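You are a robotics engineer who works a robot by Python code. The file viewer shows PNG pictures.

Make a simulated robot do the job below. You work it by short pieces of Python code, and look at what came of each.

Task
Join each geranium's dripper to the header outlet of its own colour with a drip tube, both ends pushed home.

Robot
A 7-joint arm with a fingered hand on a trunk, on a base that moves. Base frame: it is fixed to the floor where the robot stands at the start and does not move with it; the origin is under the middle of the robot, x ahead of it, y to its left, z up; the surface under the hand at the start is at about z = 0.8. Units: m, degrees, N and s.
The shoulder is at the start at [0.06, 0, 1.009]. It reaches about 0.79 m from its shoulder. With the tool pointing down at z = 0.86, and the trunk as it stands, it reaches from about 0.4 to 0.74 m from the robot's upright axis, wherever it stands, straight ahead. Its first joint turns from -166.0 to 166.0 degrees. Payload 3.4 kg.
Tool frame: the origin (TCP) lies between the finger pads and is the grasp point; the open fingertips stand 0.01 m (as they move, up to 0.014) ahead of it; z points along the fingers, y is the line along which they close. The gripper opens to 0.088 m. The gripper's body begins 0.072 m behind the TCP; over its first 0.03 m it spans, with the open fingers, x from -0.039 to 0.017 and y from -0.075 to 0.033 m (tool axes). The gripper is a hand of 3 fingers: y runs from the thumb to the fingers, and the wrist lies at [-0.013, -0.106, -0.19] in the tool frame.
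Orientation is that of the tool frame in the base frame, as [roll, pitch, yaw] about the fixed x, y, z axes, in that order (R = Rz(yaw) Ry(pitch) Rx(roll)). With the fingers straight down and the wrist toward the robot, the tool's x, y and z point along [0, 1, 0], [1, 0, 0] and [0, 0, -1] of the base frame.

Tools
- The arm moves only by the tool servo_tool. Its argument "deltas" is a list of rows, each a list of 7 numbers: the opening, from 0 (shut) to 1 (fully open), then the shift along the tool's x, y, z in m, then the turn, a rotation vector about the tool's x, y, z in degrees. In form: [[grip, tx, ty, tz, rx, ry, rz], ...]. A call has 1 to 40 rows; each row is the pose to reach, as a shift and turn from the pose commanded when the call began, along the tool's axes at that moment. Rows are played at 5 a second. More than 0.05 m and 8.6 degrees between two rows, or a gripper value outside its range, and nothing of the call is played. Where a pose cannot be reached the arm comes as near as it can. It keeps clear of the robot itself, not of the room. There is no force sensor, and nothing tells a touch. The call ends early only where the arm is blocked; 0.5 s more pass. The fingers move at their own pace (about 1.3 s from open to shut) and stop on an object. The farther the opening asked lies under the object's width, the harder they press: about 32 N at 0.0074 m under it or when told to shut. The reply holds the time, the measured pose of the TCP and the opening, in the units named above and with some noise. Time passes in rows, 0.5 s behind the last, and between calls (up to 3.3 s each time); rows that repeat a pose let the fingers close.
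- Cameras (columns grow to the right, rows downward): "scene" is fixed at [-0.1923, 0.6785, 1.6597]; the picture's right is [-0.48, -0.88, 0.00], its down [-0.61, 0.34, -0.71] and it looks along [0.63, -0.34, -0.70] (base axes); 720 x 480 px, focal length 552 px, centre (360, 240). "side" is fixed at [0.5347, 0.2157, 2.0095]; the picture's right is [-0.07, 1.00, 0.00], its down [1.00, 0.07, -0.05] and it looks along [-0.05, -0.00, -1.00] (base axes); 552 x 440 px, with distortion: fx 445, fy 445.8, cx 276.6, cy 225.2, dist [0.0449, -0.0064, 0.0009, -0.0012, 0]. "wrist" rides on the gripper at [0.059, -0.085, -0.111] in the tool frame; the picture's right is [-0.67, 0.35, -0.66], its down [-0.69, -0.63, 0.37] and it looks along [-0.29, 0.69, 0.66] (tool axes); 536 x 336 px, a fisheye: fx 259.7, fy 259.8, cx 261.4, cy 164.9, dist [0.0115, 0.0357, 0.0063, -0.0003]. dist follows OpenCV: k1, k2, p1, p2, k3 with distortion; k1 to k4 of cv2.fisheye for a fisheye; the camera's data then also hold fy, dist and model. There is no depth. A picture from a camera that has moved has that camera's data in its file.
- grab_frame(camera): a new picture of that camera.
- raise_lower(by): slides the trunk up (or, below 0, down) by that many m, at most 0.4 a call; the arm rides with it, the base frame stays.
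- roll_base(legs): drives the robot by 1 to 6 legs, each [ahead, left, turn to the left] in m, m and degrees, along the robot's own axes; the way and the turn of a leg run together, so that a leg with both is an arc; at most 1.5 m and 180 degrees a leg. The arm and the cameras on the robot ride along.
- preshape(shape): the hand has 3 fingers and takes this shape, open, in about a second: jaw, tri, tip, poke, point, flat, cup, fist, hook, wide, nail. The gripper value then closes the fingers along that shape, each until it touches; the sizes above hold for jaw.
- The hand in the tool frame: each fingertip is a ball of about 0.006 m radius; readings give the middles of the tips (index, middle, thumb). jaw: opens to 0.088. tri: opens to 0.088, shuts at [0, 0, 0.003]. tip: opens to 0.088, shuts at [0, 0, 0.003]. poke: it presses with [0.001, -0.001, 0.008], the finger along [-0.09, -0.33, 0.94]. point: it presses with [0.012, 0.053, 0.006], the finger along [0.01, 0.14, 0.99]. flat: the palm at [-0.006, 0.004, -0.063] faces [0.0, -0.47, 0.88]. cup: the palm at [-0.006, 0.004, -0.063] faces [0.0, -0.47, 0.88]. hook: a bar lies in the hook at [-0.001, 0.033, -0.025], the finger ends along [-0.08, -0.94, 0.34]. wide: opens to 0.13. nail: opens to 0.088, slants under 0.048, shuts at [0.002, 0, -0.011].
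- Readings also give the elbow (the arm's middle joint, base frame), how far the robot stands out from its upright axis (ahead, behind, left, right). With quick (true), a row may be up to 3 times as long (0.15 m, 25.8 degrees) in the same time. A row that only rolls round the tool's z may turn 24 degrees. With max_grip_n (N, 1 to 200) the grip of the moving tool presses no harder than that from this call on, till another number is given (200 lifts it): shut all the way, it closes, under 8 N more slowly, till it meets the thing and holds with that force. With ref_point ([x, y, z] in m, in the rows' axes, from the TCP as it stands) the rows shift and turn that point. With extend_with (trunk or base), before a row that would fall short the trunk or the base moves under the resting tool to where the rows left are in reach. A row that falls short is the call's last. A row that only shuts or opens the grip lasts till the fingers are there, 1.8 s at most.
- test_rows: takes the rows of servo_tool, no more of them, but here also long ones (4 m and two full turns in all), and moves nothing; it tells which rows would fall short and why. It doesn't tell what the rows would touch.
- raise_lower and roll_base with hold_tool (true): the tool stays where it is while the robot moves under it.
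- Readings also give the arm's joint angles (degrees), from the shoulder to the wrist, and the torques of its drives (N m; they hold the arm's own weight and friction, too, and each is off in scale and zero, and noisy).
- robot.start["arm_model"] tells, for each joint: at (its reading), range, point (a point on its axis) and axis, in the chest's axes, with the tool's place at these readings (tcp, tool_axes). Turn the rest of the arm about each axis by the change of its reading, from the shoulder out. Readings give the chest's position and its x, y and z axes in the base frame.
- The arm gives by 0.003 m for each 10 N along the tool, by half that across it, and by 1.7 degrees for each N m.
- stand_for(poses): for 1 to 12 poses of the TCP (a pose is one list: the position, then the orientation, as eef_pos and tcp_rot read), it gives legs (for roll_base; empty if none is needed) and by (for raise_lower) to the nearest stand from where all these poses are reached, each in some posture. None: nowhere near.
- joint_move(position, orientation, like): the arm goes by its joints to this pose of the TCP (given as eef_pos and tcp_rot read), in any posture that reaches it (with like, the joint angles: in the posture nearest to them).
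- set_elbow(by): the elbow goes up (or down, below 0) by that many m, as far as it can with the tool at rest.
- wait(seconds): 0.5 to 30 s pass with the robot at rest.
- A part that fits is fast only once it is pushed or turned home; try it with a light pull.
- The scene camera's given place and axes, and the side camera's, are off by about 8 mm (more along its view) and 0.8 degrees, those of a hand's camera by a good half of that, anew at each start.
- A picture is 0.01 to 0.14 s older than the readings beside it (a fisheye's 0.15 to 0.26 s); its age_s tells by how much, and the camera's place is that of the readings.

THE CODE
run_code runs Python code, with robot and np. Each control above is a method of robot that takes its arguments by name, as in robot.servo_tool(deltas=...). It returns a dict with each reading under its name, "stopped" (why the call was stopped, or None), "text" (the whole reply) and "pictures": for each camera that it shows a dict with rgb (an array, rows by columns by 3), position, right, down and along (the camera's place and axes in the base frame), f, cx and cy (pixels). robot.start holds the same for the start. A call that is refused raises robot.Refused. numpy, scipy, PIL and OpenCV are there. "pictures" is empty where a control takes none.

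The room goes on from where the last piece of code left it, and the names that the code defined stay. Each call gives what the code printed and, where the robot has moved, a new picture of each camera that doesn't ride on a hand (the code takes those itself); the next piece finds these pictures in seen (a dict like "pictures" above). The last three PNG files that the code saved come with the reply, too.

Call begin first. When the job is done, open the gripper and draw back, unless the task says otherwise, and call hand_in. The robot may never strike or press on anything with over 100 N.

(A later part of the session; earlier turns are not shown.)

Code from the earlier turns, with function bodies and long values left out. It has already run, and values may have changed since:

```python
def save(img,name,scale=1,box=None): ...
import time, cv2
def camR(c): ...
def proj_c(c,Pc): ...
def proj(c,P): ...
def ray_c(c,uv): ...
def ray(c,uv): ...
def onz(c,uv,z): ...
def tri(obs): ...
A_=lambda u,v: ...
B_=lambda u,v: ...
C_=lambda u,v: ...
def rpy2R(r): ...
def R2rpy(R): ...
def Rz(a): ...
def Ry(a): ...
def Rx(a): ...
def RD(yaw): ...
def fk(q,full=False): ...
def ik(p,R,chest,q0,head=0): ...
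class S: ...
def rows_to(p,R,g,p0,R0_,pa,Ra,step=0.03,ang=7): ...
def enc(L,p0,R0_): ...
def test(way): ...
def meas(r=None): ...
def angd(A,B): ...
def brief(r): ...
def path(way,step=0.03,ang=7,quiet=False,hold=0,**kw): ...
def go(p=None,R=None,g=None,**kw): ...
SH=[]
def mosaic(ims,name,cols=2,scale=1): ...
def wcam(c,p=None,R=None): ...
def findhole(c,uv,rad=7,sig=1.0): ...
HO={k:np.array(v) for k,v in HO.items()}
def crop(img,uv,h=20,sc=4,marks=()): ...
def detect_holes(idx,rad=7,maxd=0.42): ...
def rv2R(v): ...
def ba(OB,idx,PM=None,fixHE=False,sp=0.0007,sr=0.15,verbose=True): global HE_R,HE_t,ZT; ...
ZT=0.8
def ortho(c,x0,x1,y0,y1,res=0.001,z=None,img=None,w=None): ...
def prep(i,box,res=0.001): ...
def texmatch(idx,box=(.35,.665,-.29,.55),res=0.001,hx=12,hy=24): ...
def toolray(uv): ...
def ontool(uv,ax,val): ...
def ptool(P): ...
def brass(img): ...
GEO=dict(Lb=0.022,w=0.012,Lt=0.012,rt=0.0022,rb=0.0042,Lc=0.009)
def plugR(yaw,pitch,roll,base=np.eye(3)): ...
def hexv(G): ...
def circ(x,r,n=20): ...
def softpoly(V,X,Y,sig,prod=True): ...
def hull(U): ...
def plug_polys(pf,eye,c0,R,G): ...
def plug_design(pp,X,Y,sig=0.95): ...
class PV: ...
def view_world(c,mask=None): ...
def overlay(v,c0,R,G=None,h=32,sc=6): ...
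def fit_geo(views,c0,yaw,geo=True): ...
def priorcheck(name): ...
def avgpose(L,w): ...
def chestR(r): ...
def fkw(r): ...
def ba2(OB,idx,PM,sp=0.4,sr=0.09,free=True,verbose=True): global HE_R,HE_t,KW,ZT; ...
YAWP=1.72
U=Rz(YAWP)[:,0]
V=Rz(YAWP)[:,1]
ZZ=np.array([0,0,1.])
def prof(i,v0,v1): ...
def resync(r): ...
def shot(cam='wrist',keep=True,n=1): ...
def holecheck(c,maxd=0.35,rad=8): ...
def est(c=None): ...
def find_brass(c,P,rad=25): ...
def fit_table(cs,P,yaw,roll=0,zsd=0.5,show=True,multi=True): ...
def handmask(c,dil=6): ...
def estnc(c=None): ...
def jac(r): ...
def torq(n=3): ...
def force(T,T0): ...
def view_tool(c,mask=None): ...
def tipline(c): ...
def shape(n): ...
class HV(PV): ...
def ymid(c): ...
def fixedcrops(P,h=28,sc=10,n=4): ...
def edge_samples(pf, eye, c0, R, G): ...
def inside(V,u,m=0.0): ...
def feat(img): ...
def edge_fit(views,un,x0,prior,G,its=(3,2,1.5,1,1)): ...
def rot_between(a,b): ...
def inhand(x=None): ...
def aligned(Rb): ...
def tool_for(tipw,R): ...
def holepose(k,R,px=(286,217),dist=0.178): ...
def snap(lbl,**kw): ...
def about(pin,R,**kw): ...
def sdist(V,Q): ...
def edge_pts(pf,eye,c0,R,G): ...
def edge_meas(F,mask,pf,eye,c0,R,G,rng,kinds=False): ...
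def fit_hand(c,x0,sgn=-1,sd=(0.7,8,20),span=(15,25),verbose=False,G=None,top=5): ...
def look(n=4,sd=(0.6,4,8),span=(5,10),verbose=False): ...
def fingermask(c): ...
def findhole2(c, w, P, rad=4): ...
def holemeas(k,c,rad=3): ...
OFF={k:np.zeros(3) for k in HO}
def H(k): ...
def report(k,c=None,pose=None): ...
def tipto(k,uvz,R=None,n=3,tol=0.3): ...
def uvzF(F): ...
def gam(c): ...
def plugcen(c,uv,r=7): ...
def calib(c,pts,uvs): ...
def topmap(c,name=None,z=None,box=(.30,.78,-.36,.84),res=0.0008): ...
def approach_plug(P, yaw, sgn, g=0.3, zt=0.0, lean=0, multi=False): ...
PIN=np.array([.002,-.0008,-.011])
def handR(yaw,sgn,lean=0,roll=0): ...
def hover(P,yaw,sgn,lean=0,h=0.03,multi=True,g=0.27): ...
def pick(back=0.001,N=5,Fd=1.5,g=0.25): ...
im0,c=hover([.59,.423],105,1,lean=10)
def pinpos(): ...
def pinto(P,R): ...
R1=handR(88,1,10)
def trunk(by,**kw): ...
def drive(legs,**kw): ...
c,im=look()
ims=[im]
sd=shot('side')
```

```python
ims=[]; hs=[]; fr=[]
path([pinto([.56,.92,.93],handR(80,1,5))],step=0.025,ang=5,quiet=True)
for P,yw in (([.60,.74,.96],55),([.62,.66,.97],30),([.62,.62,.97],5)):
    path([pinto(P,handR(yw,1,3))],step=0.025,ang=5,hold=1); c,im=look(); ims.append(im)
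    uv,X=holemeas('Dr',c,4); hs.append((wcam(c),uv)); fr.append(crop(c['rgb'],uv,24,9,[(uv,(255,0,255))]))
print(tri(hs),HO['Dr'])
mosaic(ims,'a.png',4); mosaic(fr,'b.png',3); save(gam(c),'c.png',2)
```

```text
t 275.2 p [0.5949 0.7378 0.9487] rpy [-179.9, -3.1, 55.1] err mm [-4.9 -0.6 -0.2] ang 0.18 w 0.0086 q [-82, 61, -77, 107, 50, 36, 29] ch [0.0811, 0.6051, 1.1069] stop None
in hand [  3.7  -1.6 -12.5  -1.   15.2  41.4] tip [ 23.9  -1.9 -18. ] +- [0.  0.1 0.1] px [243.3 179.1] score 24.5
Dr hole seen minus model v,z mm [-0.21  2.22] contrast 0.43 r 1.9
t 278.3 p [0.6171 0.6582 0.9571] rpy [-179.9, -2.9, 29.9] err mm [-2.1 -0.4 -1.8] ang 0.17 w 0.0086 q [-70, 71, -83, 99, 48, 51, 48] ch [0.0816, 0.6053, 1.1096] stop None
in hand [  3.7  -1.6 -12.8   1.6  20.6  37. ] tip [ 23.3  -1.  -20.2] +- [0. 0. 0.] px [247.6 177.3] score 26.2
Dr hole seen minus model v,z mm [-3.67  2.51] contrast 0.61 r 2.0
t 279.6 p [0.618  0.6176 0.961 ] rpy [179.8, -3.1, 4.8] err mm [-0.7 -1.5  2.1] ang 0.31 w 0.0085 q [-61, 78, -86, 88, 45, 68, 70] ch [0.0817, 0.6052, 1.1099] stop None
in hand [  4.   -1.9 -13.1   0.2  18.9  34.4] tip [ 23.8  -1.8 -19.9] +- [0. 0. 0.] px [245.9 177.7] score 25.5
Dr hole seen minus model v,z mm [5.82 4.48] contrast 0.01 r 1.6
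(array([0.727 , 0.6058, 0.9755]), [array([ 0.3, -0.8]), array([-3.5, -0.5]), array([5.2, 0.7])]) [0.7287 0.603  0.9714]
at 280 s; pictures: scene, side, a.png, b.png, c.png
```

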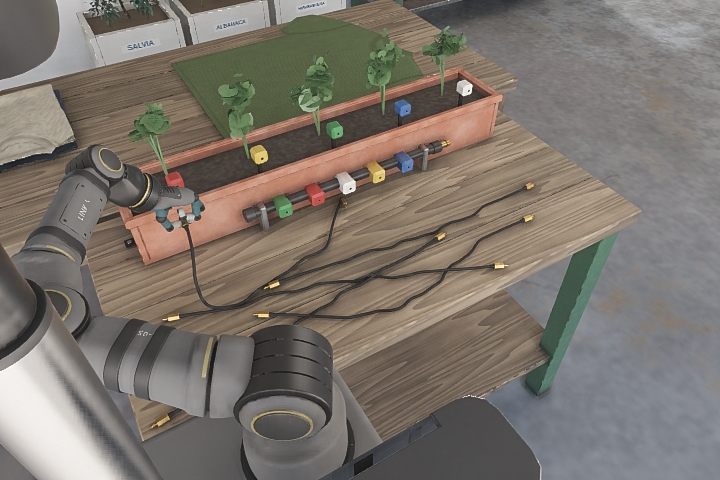

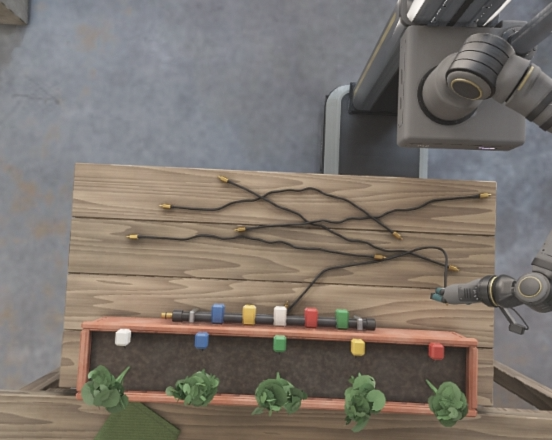

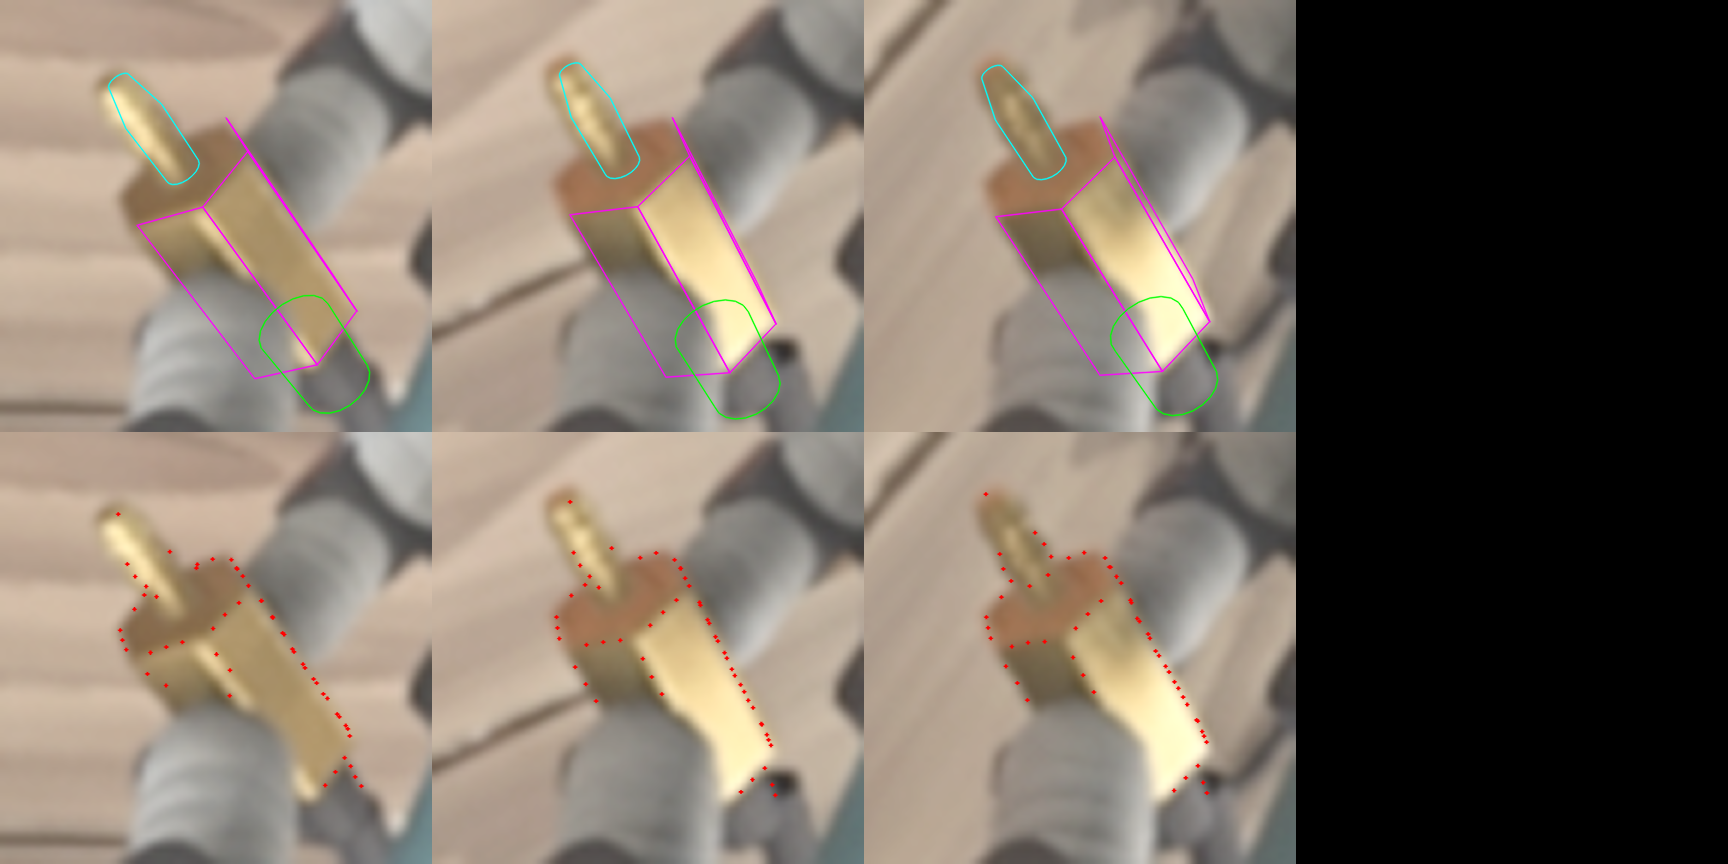

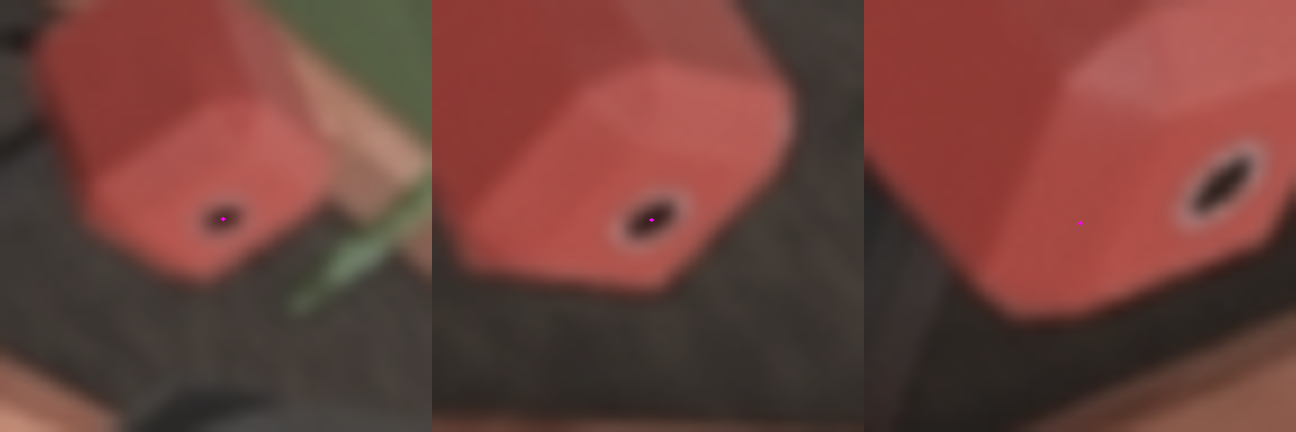

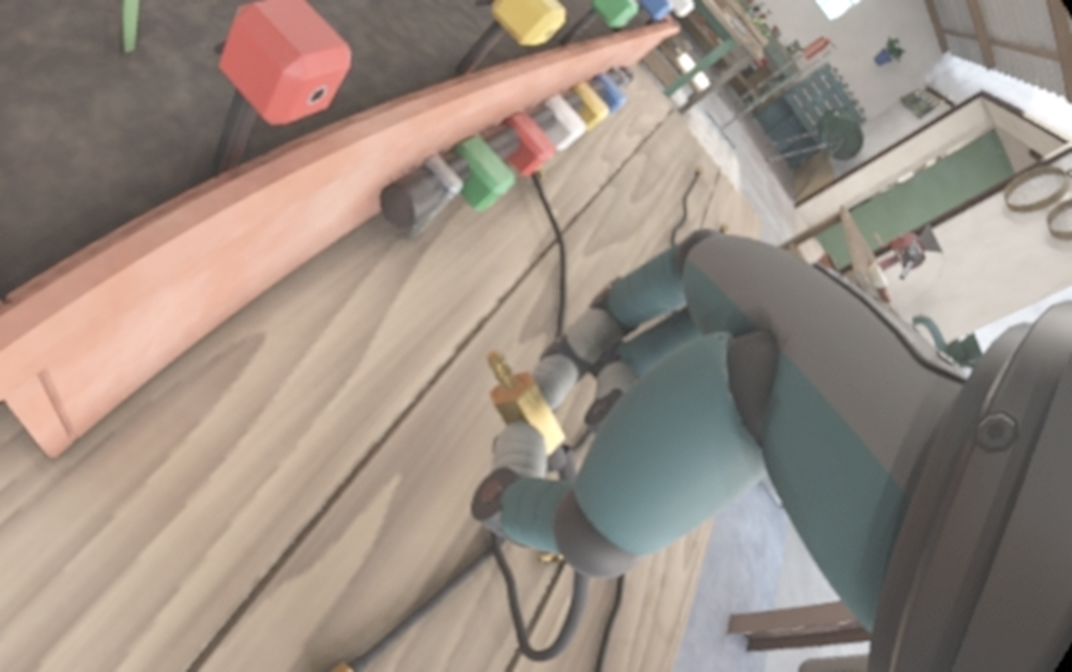

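```python
uv3=hs[2][1]+np.array([142/9,-38/9]); c3=SH[-1]; r_=ray(wcam(c3),uv3); w=wcam(c3); X=w['position']+r_*((HO['Dr']-w['position'])@U)/(r_@U)
X,con,rr=findhole2(c3,w,X,2); hs[2]=(w,proj(w,X)); print(tri(hs),HO['Dr'])
for nm in ('fk','meas','rep','cmd0'):
    print(nm,tri([(wcam(c,*c[nm]),h[1]) for c,h in zip(SH[-3:],hs)]))
ims=[]
path([pinto([.62,.62,.97],handR(5,1,36))],ang=5,hold=2); S.x[4]=-5; c,im=look(span=(5,25),sd=(.6,4,30)); ims.append(im)
mosaic(ims,'a.png',4)
```

```text
(array([0.7314, 0.5951, 0.9717]), [array([1.5, 1.5]), array([ 0.4, -0.1]), array([-4.4, -0.4])]) [0.7287 0.603  0.9714]
fk (array([0.7319, 0.5934, 0.9708]), [array([1.4, 1.5]), array([ 0.4, -0.4]), array([-4. , -0.2])])
meas (array([0.7313, 0.5937, 0.9708]), [array([1.5, 1.9]), array([ 1. , -0.6]), array([-5.3, -0. ])])
rep (array([0.7318, 0.5968, 0.9725]), [array([1.4, 1.1]), array([0.5, 0.5]), array([-4.2, -0.7])])
cmd0 (array([0.7279, 0.6034, 0.9763]), [array([2.8, 2.1]), array([-1. ,  0.6]), array([-5.7, -1.5])])
t 281.5 p [0.6249 0.6188 0.9617] rpy [179.6, -36.0, 5.2] err mm [ 0.  -0.8  1.8] ang 0.33 w 0.0084 q [-78, 81, -85, 114, 64, 34, 76] ch [0.0806, 0.606, 1.1116] stop None
in hand [  4.2  -1.8 -12.4  -0.5  18.4  36.5] tip [ 24.1  -2.  -19. ] +- [0. 0. 0.] px [244.2 178.3] score 23.8
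at 282 s; pictures: scene, side, a.png
```

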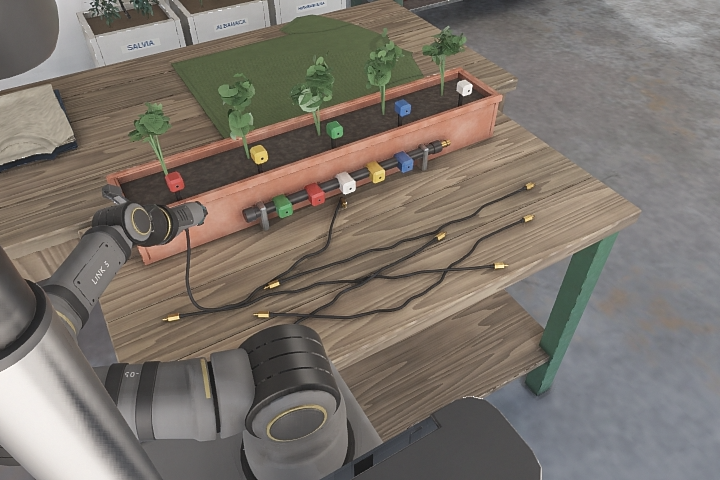

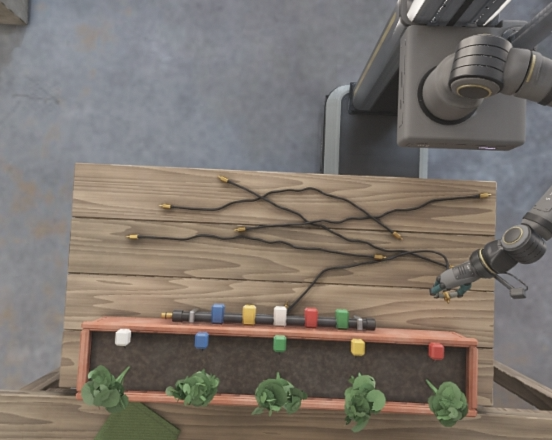

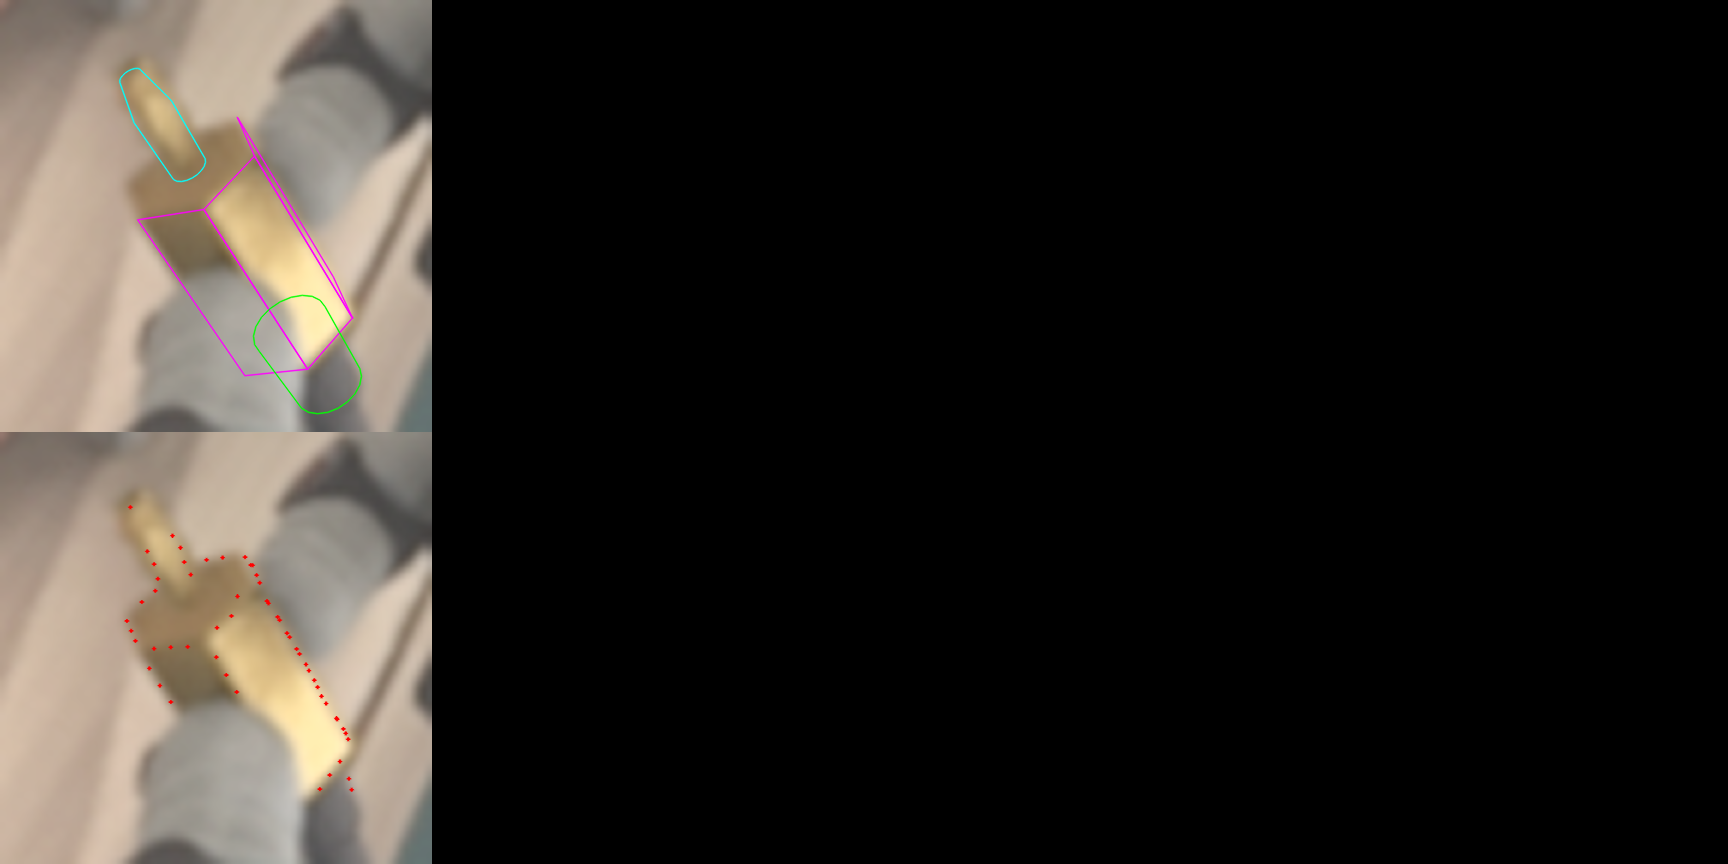

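```python
def holemeas(k,c,rad=3):
    w=wcam(c); X,con,r=findhole2(c,w,HO[k],rad); print(k,'hole seen minus model v,z mm',np.round([(X-HO[k])@V*1e3,(X-HO[k])[2]*1e3],2),'contrast',round(con,2),'r',round(r,1)); return proj(w,X),X
hs=[]; fr=[]; cs=[]
for P,yw in (([.61,.63,.95],25),([.625,.61,.96],YAWP),([.65,.60,.945],YAWP)):
    path([pinto(P,handR(yw,1,0))],step=0.025,ang=6,hold=4); c=shot(n=2); cs.append(c)
    uv,X=holemeas('Dr',c,9); hs.append((wcam(c),uv)); fr.append(crop(c['rgb'],uv,24,9,[(uv,(255,0,255))]))
print(tri(hs),HO['Dr'])
for nm in ('fk','meas','rep','cmd0'): print(nm,tri([(wcam(c,*c[nm]),h[1]) for c,h in zip(cs,hs)]))
c,im=look(); mosaic(fr+[im[:432]],'a.png',4)
```

```text
t 284.2 p [0.6078 0.6274 0.9397] rpy [-179.7, 0.0, 25.1] err mm [-0.7 -1.   0.7] ang 0.32 w 0.0084 q [-67, 74, -82, 99, 48, 52, 49] ch [0.0809, 0.6055, 1.1085] stop None
Dr hole seen minus model v,z mm [1.63 1.37] contrast 0.73 r 2.1
t 286.5 p [0.6229 0.6097 0.9492] rpy [180.0, -0.1, 1.7] err mm [-0.1  0.6  0.2] ang 0.1 w 0.0085 q [-56, 79, -84, 82, 44, 72, 72] ch [0.081, 0.6054, 1.1085] stop None
Dr hole seen minus model v,z mm [3.96 2.93] contrast 0.57 r 2.2
t 287.8 p [0.6482 0.5989 0.9357] rpy [180.0, -0.1, 1.7] err mm [ 0.2 -0.2  1.7] ang 0.1 w 0.0084 q [-49, 81, -82, 73, 44, 73, 74] ch [0.0811, 0.6054, 1.1085] stop None
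Dr hole seen minus model v,z mm [7.28 6.31] contrast 0.31 r 2.1
(array([0.7305, 0.6031, 0.9712]), [array([-1., -0.]), array([ 0.7, -0.6]), array([0.6, 0.2])]) [0.7287 0.603  0.9714]
fk (array([0.73  , 0.6031, 0.9712]), [array([-1.5,  0.1]), array([ 0.7, -0.9]), array([1.3, 0.2])])
meas (array([0.7304, 0.6032, 0.9711]), [array([-1.1, -0.3]), array([ 1.8, -0.3]), array([-0.4,  0.2])])
rep (array([0.7323, 0.6022, 0.9707]), [array([0.2, 0. ]), array([ 0.4, -0.7]), array([-0.7,  0.8])])
cmd0 (array([0.7297, 0.6052, 0.9718]), [array([-0.4, -0.2]), array([0.1, 1. ]), array([ 0.6, -1.1])])
in hand [  4.1  -1.8 -12.6  -0.4  17.7  33.1] tip [ 24.   -1.9 -19. ] +- [0. 0. 0.] px [244.3 178.2] score 24.8
at 288 s; pictures: scene, side, a.png
```

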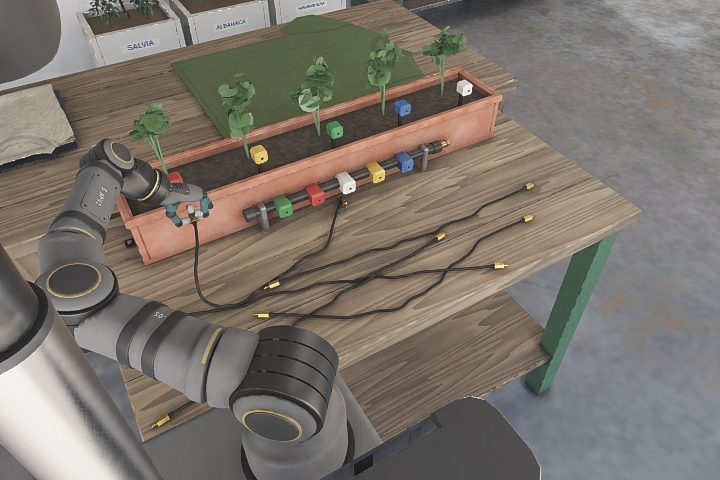

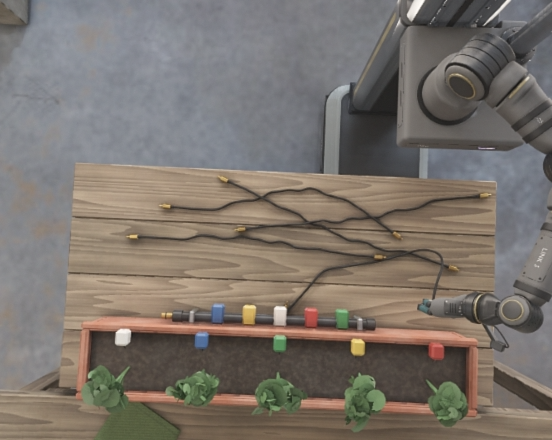

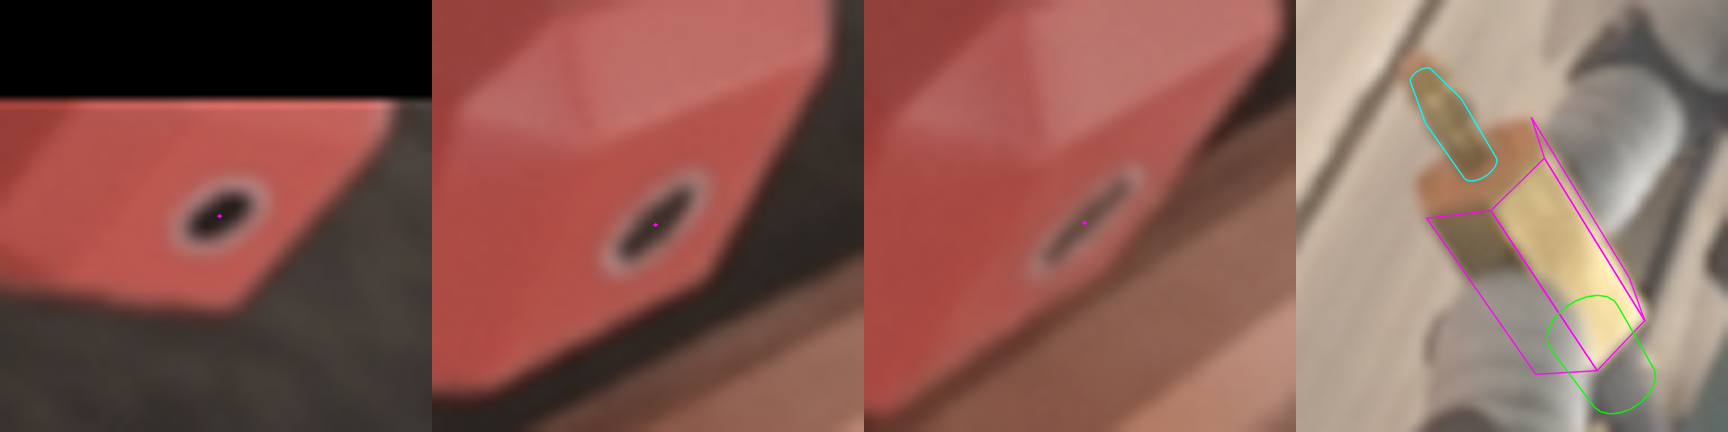

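```python
GEO['Lt']=0.0116; LT=GEO['Lb']/2+GEO['Lt']
OFF['Dr']=np.array([.0018,0,-.0002]); K='Dr'; Ri=handR(YAWP,1,0)
def big(c,lbl='',cen=(256,198),h=44,sc=5,marks=()):
    im=crop(gam(c),cen,h,sc,marks); cv2.putText(im,lbl,(4,16),0,0.5,(255,255,0),1); return im
tipto(K,(-8,0,-0.5),Ri,n=1); c,im=look(); report(K); ims=[big(c,'-8',marks=[(proj(wcam(c),H(K)),(0,255,255))])]
tipto(K,(-2.5,0,-0.3),n=2); T0=torq(2); c=shot(n=2); report(K,c); ims.append(big(c,'-2.5',marks=[(proj(wcam(c),H(K)),(0,255,255))]))
for i in range(6):
    r=go(S.p+0.001*U,hold=1,quiet=True); F=force(np.array(r['joint torques']),T0); c=shot(n=2); print('F',uvzF(F),end=' '); o=report(K,c); ims.append(big(c,f'{o[0]:.1f}',marks=[(proj(wcam(c),H(K)),(0,255,255))]))
    if F@U<-1.5: break
mosaic(ims,'a.png',4)
```

```text
in hand [  4.2  -1.8 -12.9  -0.   21.   32.6] tip [ 24.8  -1.8 -20.7] +- [0. 0. 0.] px [245.6 175.9] score 25.7
tip-hole u,v,z mm [-8.4 -0.   1.2] axis yaw 0.0 up 21.0
tip-hole u,v,z mm [-2.2 -0.8 -0.1] axis yaw 0.0 up 21.0
F [0.1 0.3 0.7] tip-hole u,v,z mm [-1.4 -0.   0.3] axis yaw 0.1 up 21.0
F [-0.3  0.3  0.6] tip-hole u,v,z mm [-0.9 -0.6 -1. ] axis yaw 0.0 up 21.0
F [-0.   0.3  0.8] tip-hole u,v,z mm [ 0.8 -0.9 -0.7] axis yaw 0.0 up 21.0
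F [-0.3  0.2  0.3] tip-hole u,v,z mm [ 1.4 -1.  -0.9] axis yaw -0.1 up 21.1
F [-1.2  0.5  0.6] tip-hole u,v,z mm [ 2.  -0.6 -0.8] axis yaw 0.1 up 21.1
F [-2.2  0.4 -0.1] tip-hole u,v,z mm [ 2.2 -1.1 -1.2] axis yaw -0.0 up 21.0
at 298 s; pictures: scene, side, a.png
```

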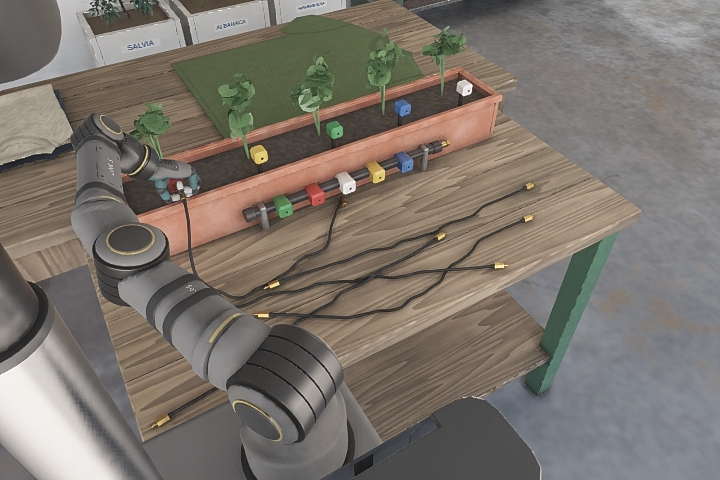

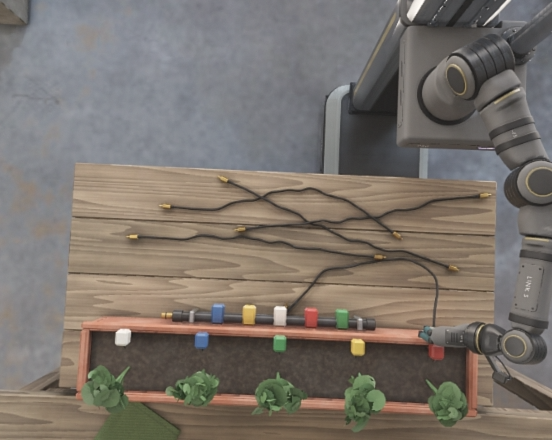

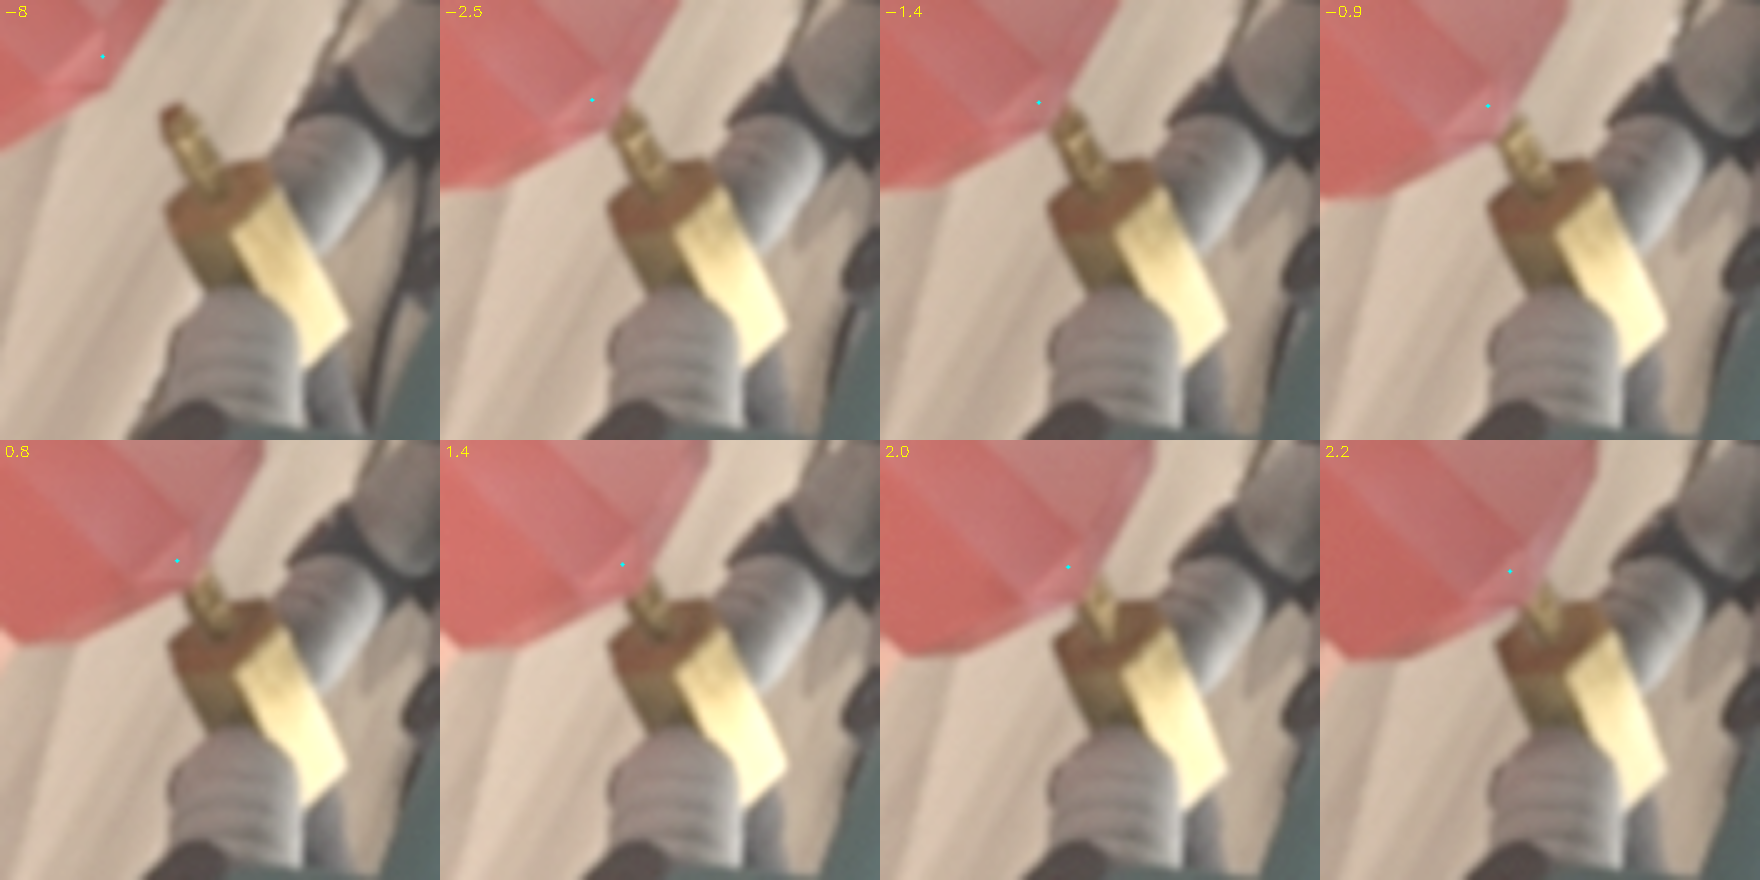

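```python
ims=[]
for i in range(4):
    r=go(S.p+0.002*ZZ+0.0002*U+0.00025*V,hold=1,quiet=True); F=force(np.array(r['joint torques']),T0); S.x[4]-=4; c,im=look(span=(5,10)); print('F',uvzF(F),end=' '); o=report(K,c); ims.append(im)
    if F@U<-5: break
mosaic(ims,'a.png',4)
```

```text
in hand [  3.5  -1.8 -13.3   1.9  28.4  44.2] tip [ 22.8  -1.2 -23.8] +- [0.1 0.2 0.1] px [252.8 175.5] score 23.9
F [-0.6 -0.1 -0.5] tip-hole u,v,z mm [ 1.  -2.   4.8] axis yaw -2.0 up 28.6
in hand [  3.6  -1.9 -13.4   2.2  30.8  47.9] tip [ 22.5  -1.2 -24.7] +- [0.  0.1 0.1] px [254.4 175.3] score 25.3
F [-0.2 -0.2 -0.6] tip-hole u,v,z mm [ 1.3 -0.9  8.2] axis yaw -2.2 up 30.9
in hand [  3.8  -1.9 -13.6   2.7  31.9  49.6] tip [ 22.5  -1.  -25.2] +- [0.  0.1 0.1] px [255.3 174.8] score 23.1
F [ 0.1 -0.2 -0.7] tip-hole u,v,z mm [ 0.7 -1.  10. ] axis yaw -2.8 up 32.0
in hand [  3.6  -1.9 -13.7   3.8  34.3  49.1] tip [ 21.8  -0.7 -26.1] +- [0. 0. 0.] px [257.8 174.8] score 23.2
F [-0.6  0.1 -0.1] tip-hole u,v,z mm [ 0.9  0.2 12.9] axis yaw -3.8 up 34.4
at 301 s; pictures: scene, side, a.png
```

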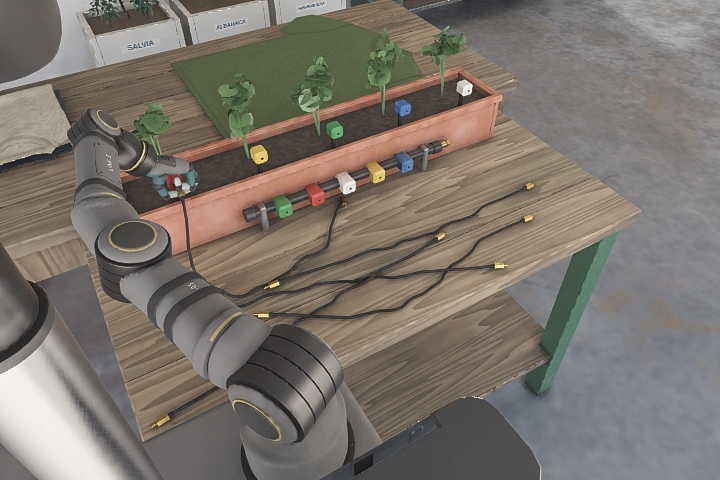

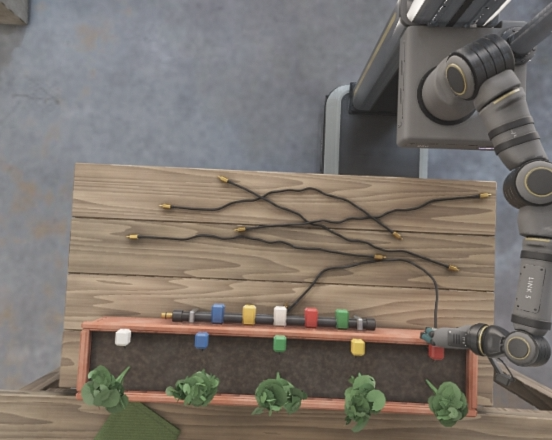

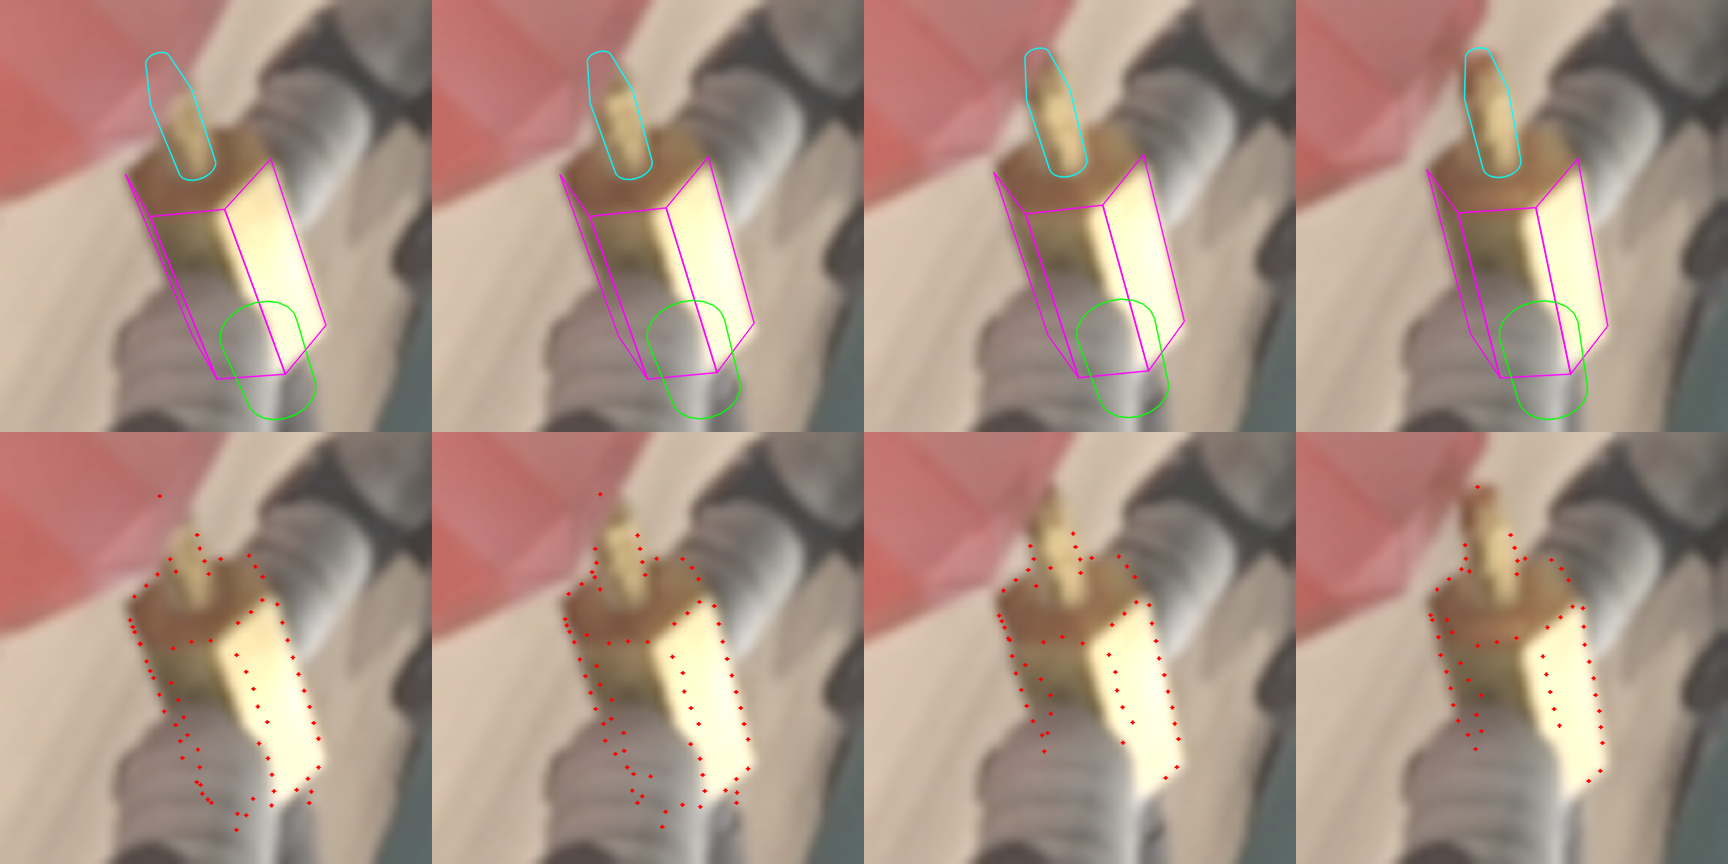

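```python
go(S.p-0.02*U,step=0.008,quiet=True)
path([pinto([.62,.64,.96],handR(20,1,0)),pinto([.60,.76,.92],handR(60,1,0)),pinto([.59,.86,.87],handR(88,1,0)),pinto([.60,.77,.83],handR(88,1,0)),pinto([.60,.765,.812],handR(88,1,0))],step=0.02,ang=6,hold=1)
c=shot(n=2); ims=[big(c)]
go(S.p-[0,0,.003],quiet=True); go(g=0.4,hold=3,quiet=True); c=shot(); ims.append(big(c))
go(S.p+[0,0,.04],step=0.01,hold=1); c=shot(); ims.append(big(c))
go(S.p+[0,0,.05],quiet=True)
sd=shot('side'); topmap(sd,'b.png'); mosaic(ims,'a.png',4)
```

```text
t 307.3 p [0.6005 0.7617 0.8013] rpy [180.0, 0.1, 88.2] err mm [-0.2 -1.3  0.3] ang 0.22 w 0.0075 q [-32, 49, -13, 106, 46, -11, -18] ch [0.0805, 0.6046, 1.1092] stop None
t 311.1 p [0.6001 0.762  0.8387] rpy [179.9, 0.0, 88.1] err mm [-0.6 -1.   0.7] ang 0.14 w 0.0358 q [-40, 44, -21, 109, 51, -5, -20] ch [0.0804, 0.6046, 1.1092] stop None
at 312 s; pictures: scene, side, b.png, a.png
```

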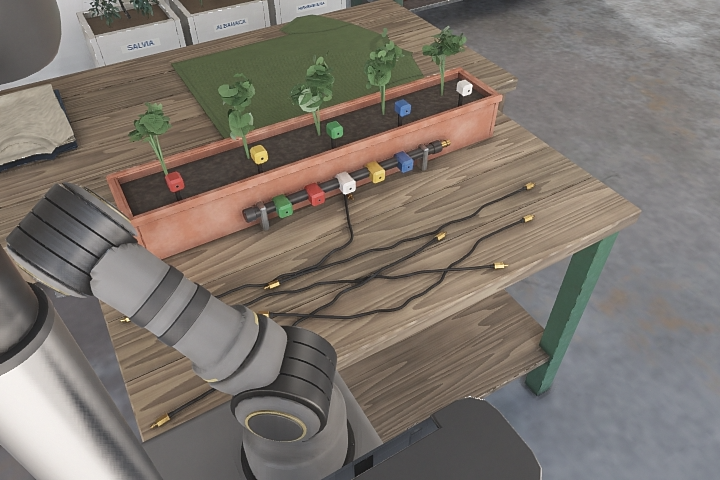

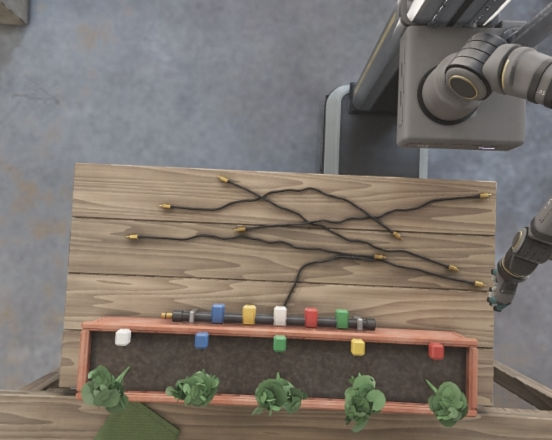

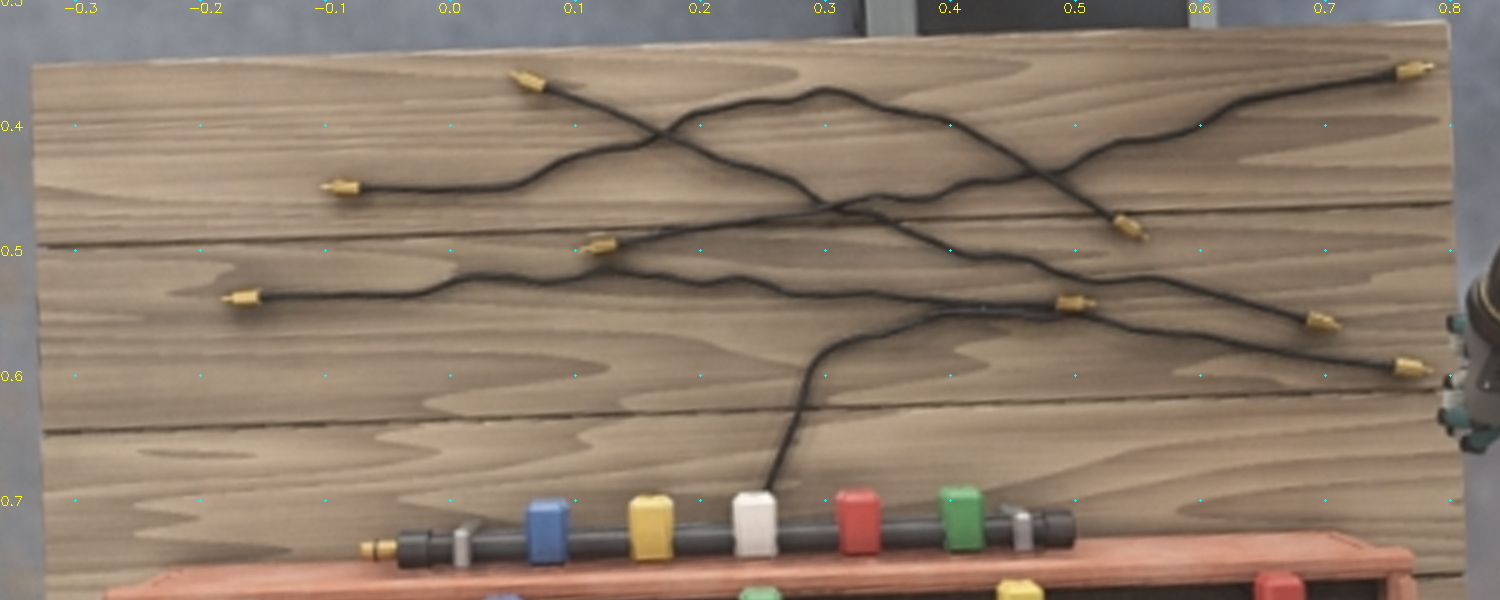

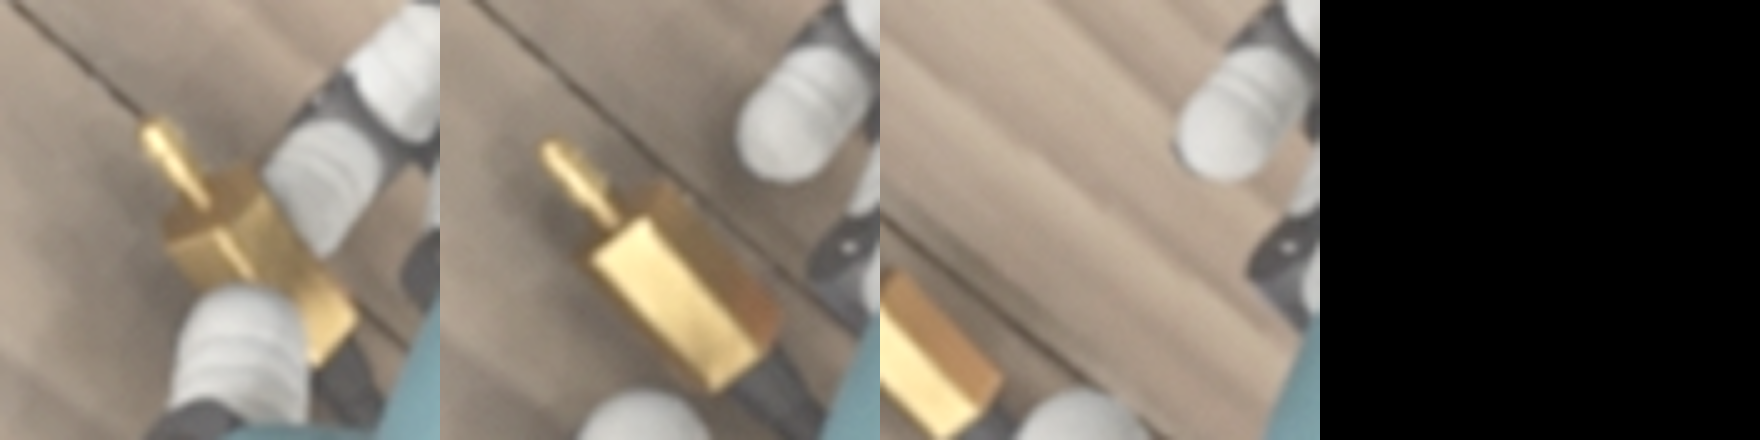

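```python
go([.55,.62,.95],RD(0),0.25,quiet=True)
drive([[0.005,-0.34,0]])
Rt=handR(-16,-1,8)
go(*pinto([.63,.27,.87],Rt),hold=3); c=shot(n=2)
o,_=ortho(c,.52,.76,.15,.42,res=0.0004,z=ZT+0.004); o=np.ascontiguousarray(o)
def grid(o,box,res,st=0.02):
    for x in np.arange(np.ceil(box[0]/st)*st,box[1],st):
        cv2.putText(o,f'{x:.2f}',(0,int((x-box[0])/res)+5),0,0.4,(255,255,0),1)
        for y in np.arange(np.ceil(box[2]/st)*st,box[3],st): cv2.circle(o,(int(round((y-box[2])/res)),int(round((x-box[0])/res))),1,(0,255,255),-1)
    for y in np.arange(np.ceil(box[2]/st)*st,box[3],st): cv2.putText(o,f'{y:.2f}',(int((y-box[2])/res)-14,12),0,0.4,(255,255,0),1)
    return o
def wmap(c,box,res=0.0004,z=None): return grid(np.ascontiguousarray(ortho(c,*box,res=res,z=z or ZT+0.004)[0]),box,res)
mosaic([wmap(c,(.52,.76,.15,.42)),gam(c)],'a.png',2)
```

```text
base [0.0998, 0.2589, 2.0] chest [0.0972 0.2588 1.1079] [-0.06 -0.02  1.82] shelf gap 0.0198 tcp [0.5637 0.2735 0.948 ] [179.9   -0.23  89.86]
t 320.0 p [0.6342 0.2701 0.8609] rpy [-180.0, 8.1, 163.8] err mm [0.6 0.3 1.5] ang 0.22 w 0.0224 q [46, 58, 44, 92, 2, 33, -97] ch [0.097, 0.2586, 1.1073] stop None
at 320 s; pictures: scene, side, a.png
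```

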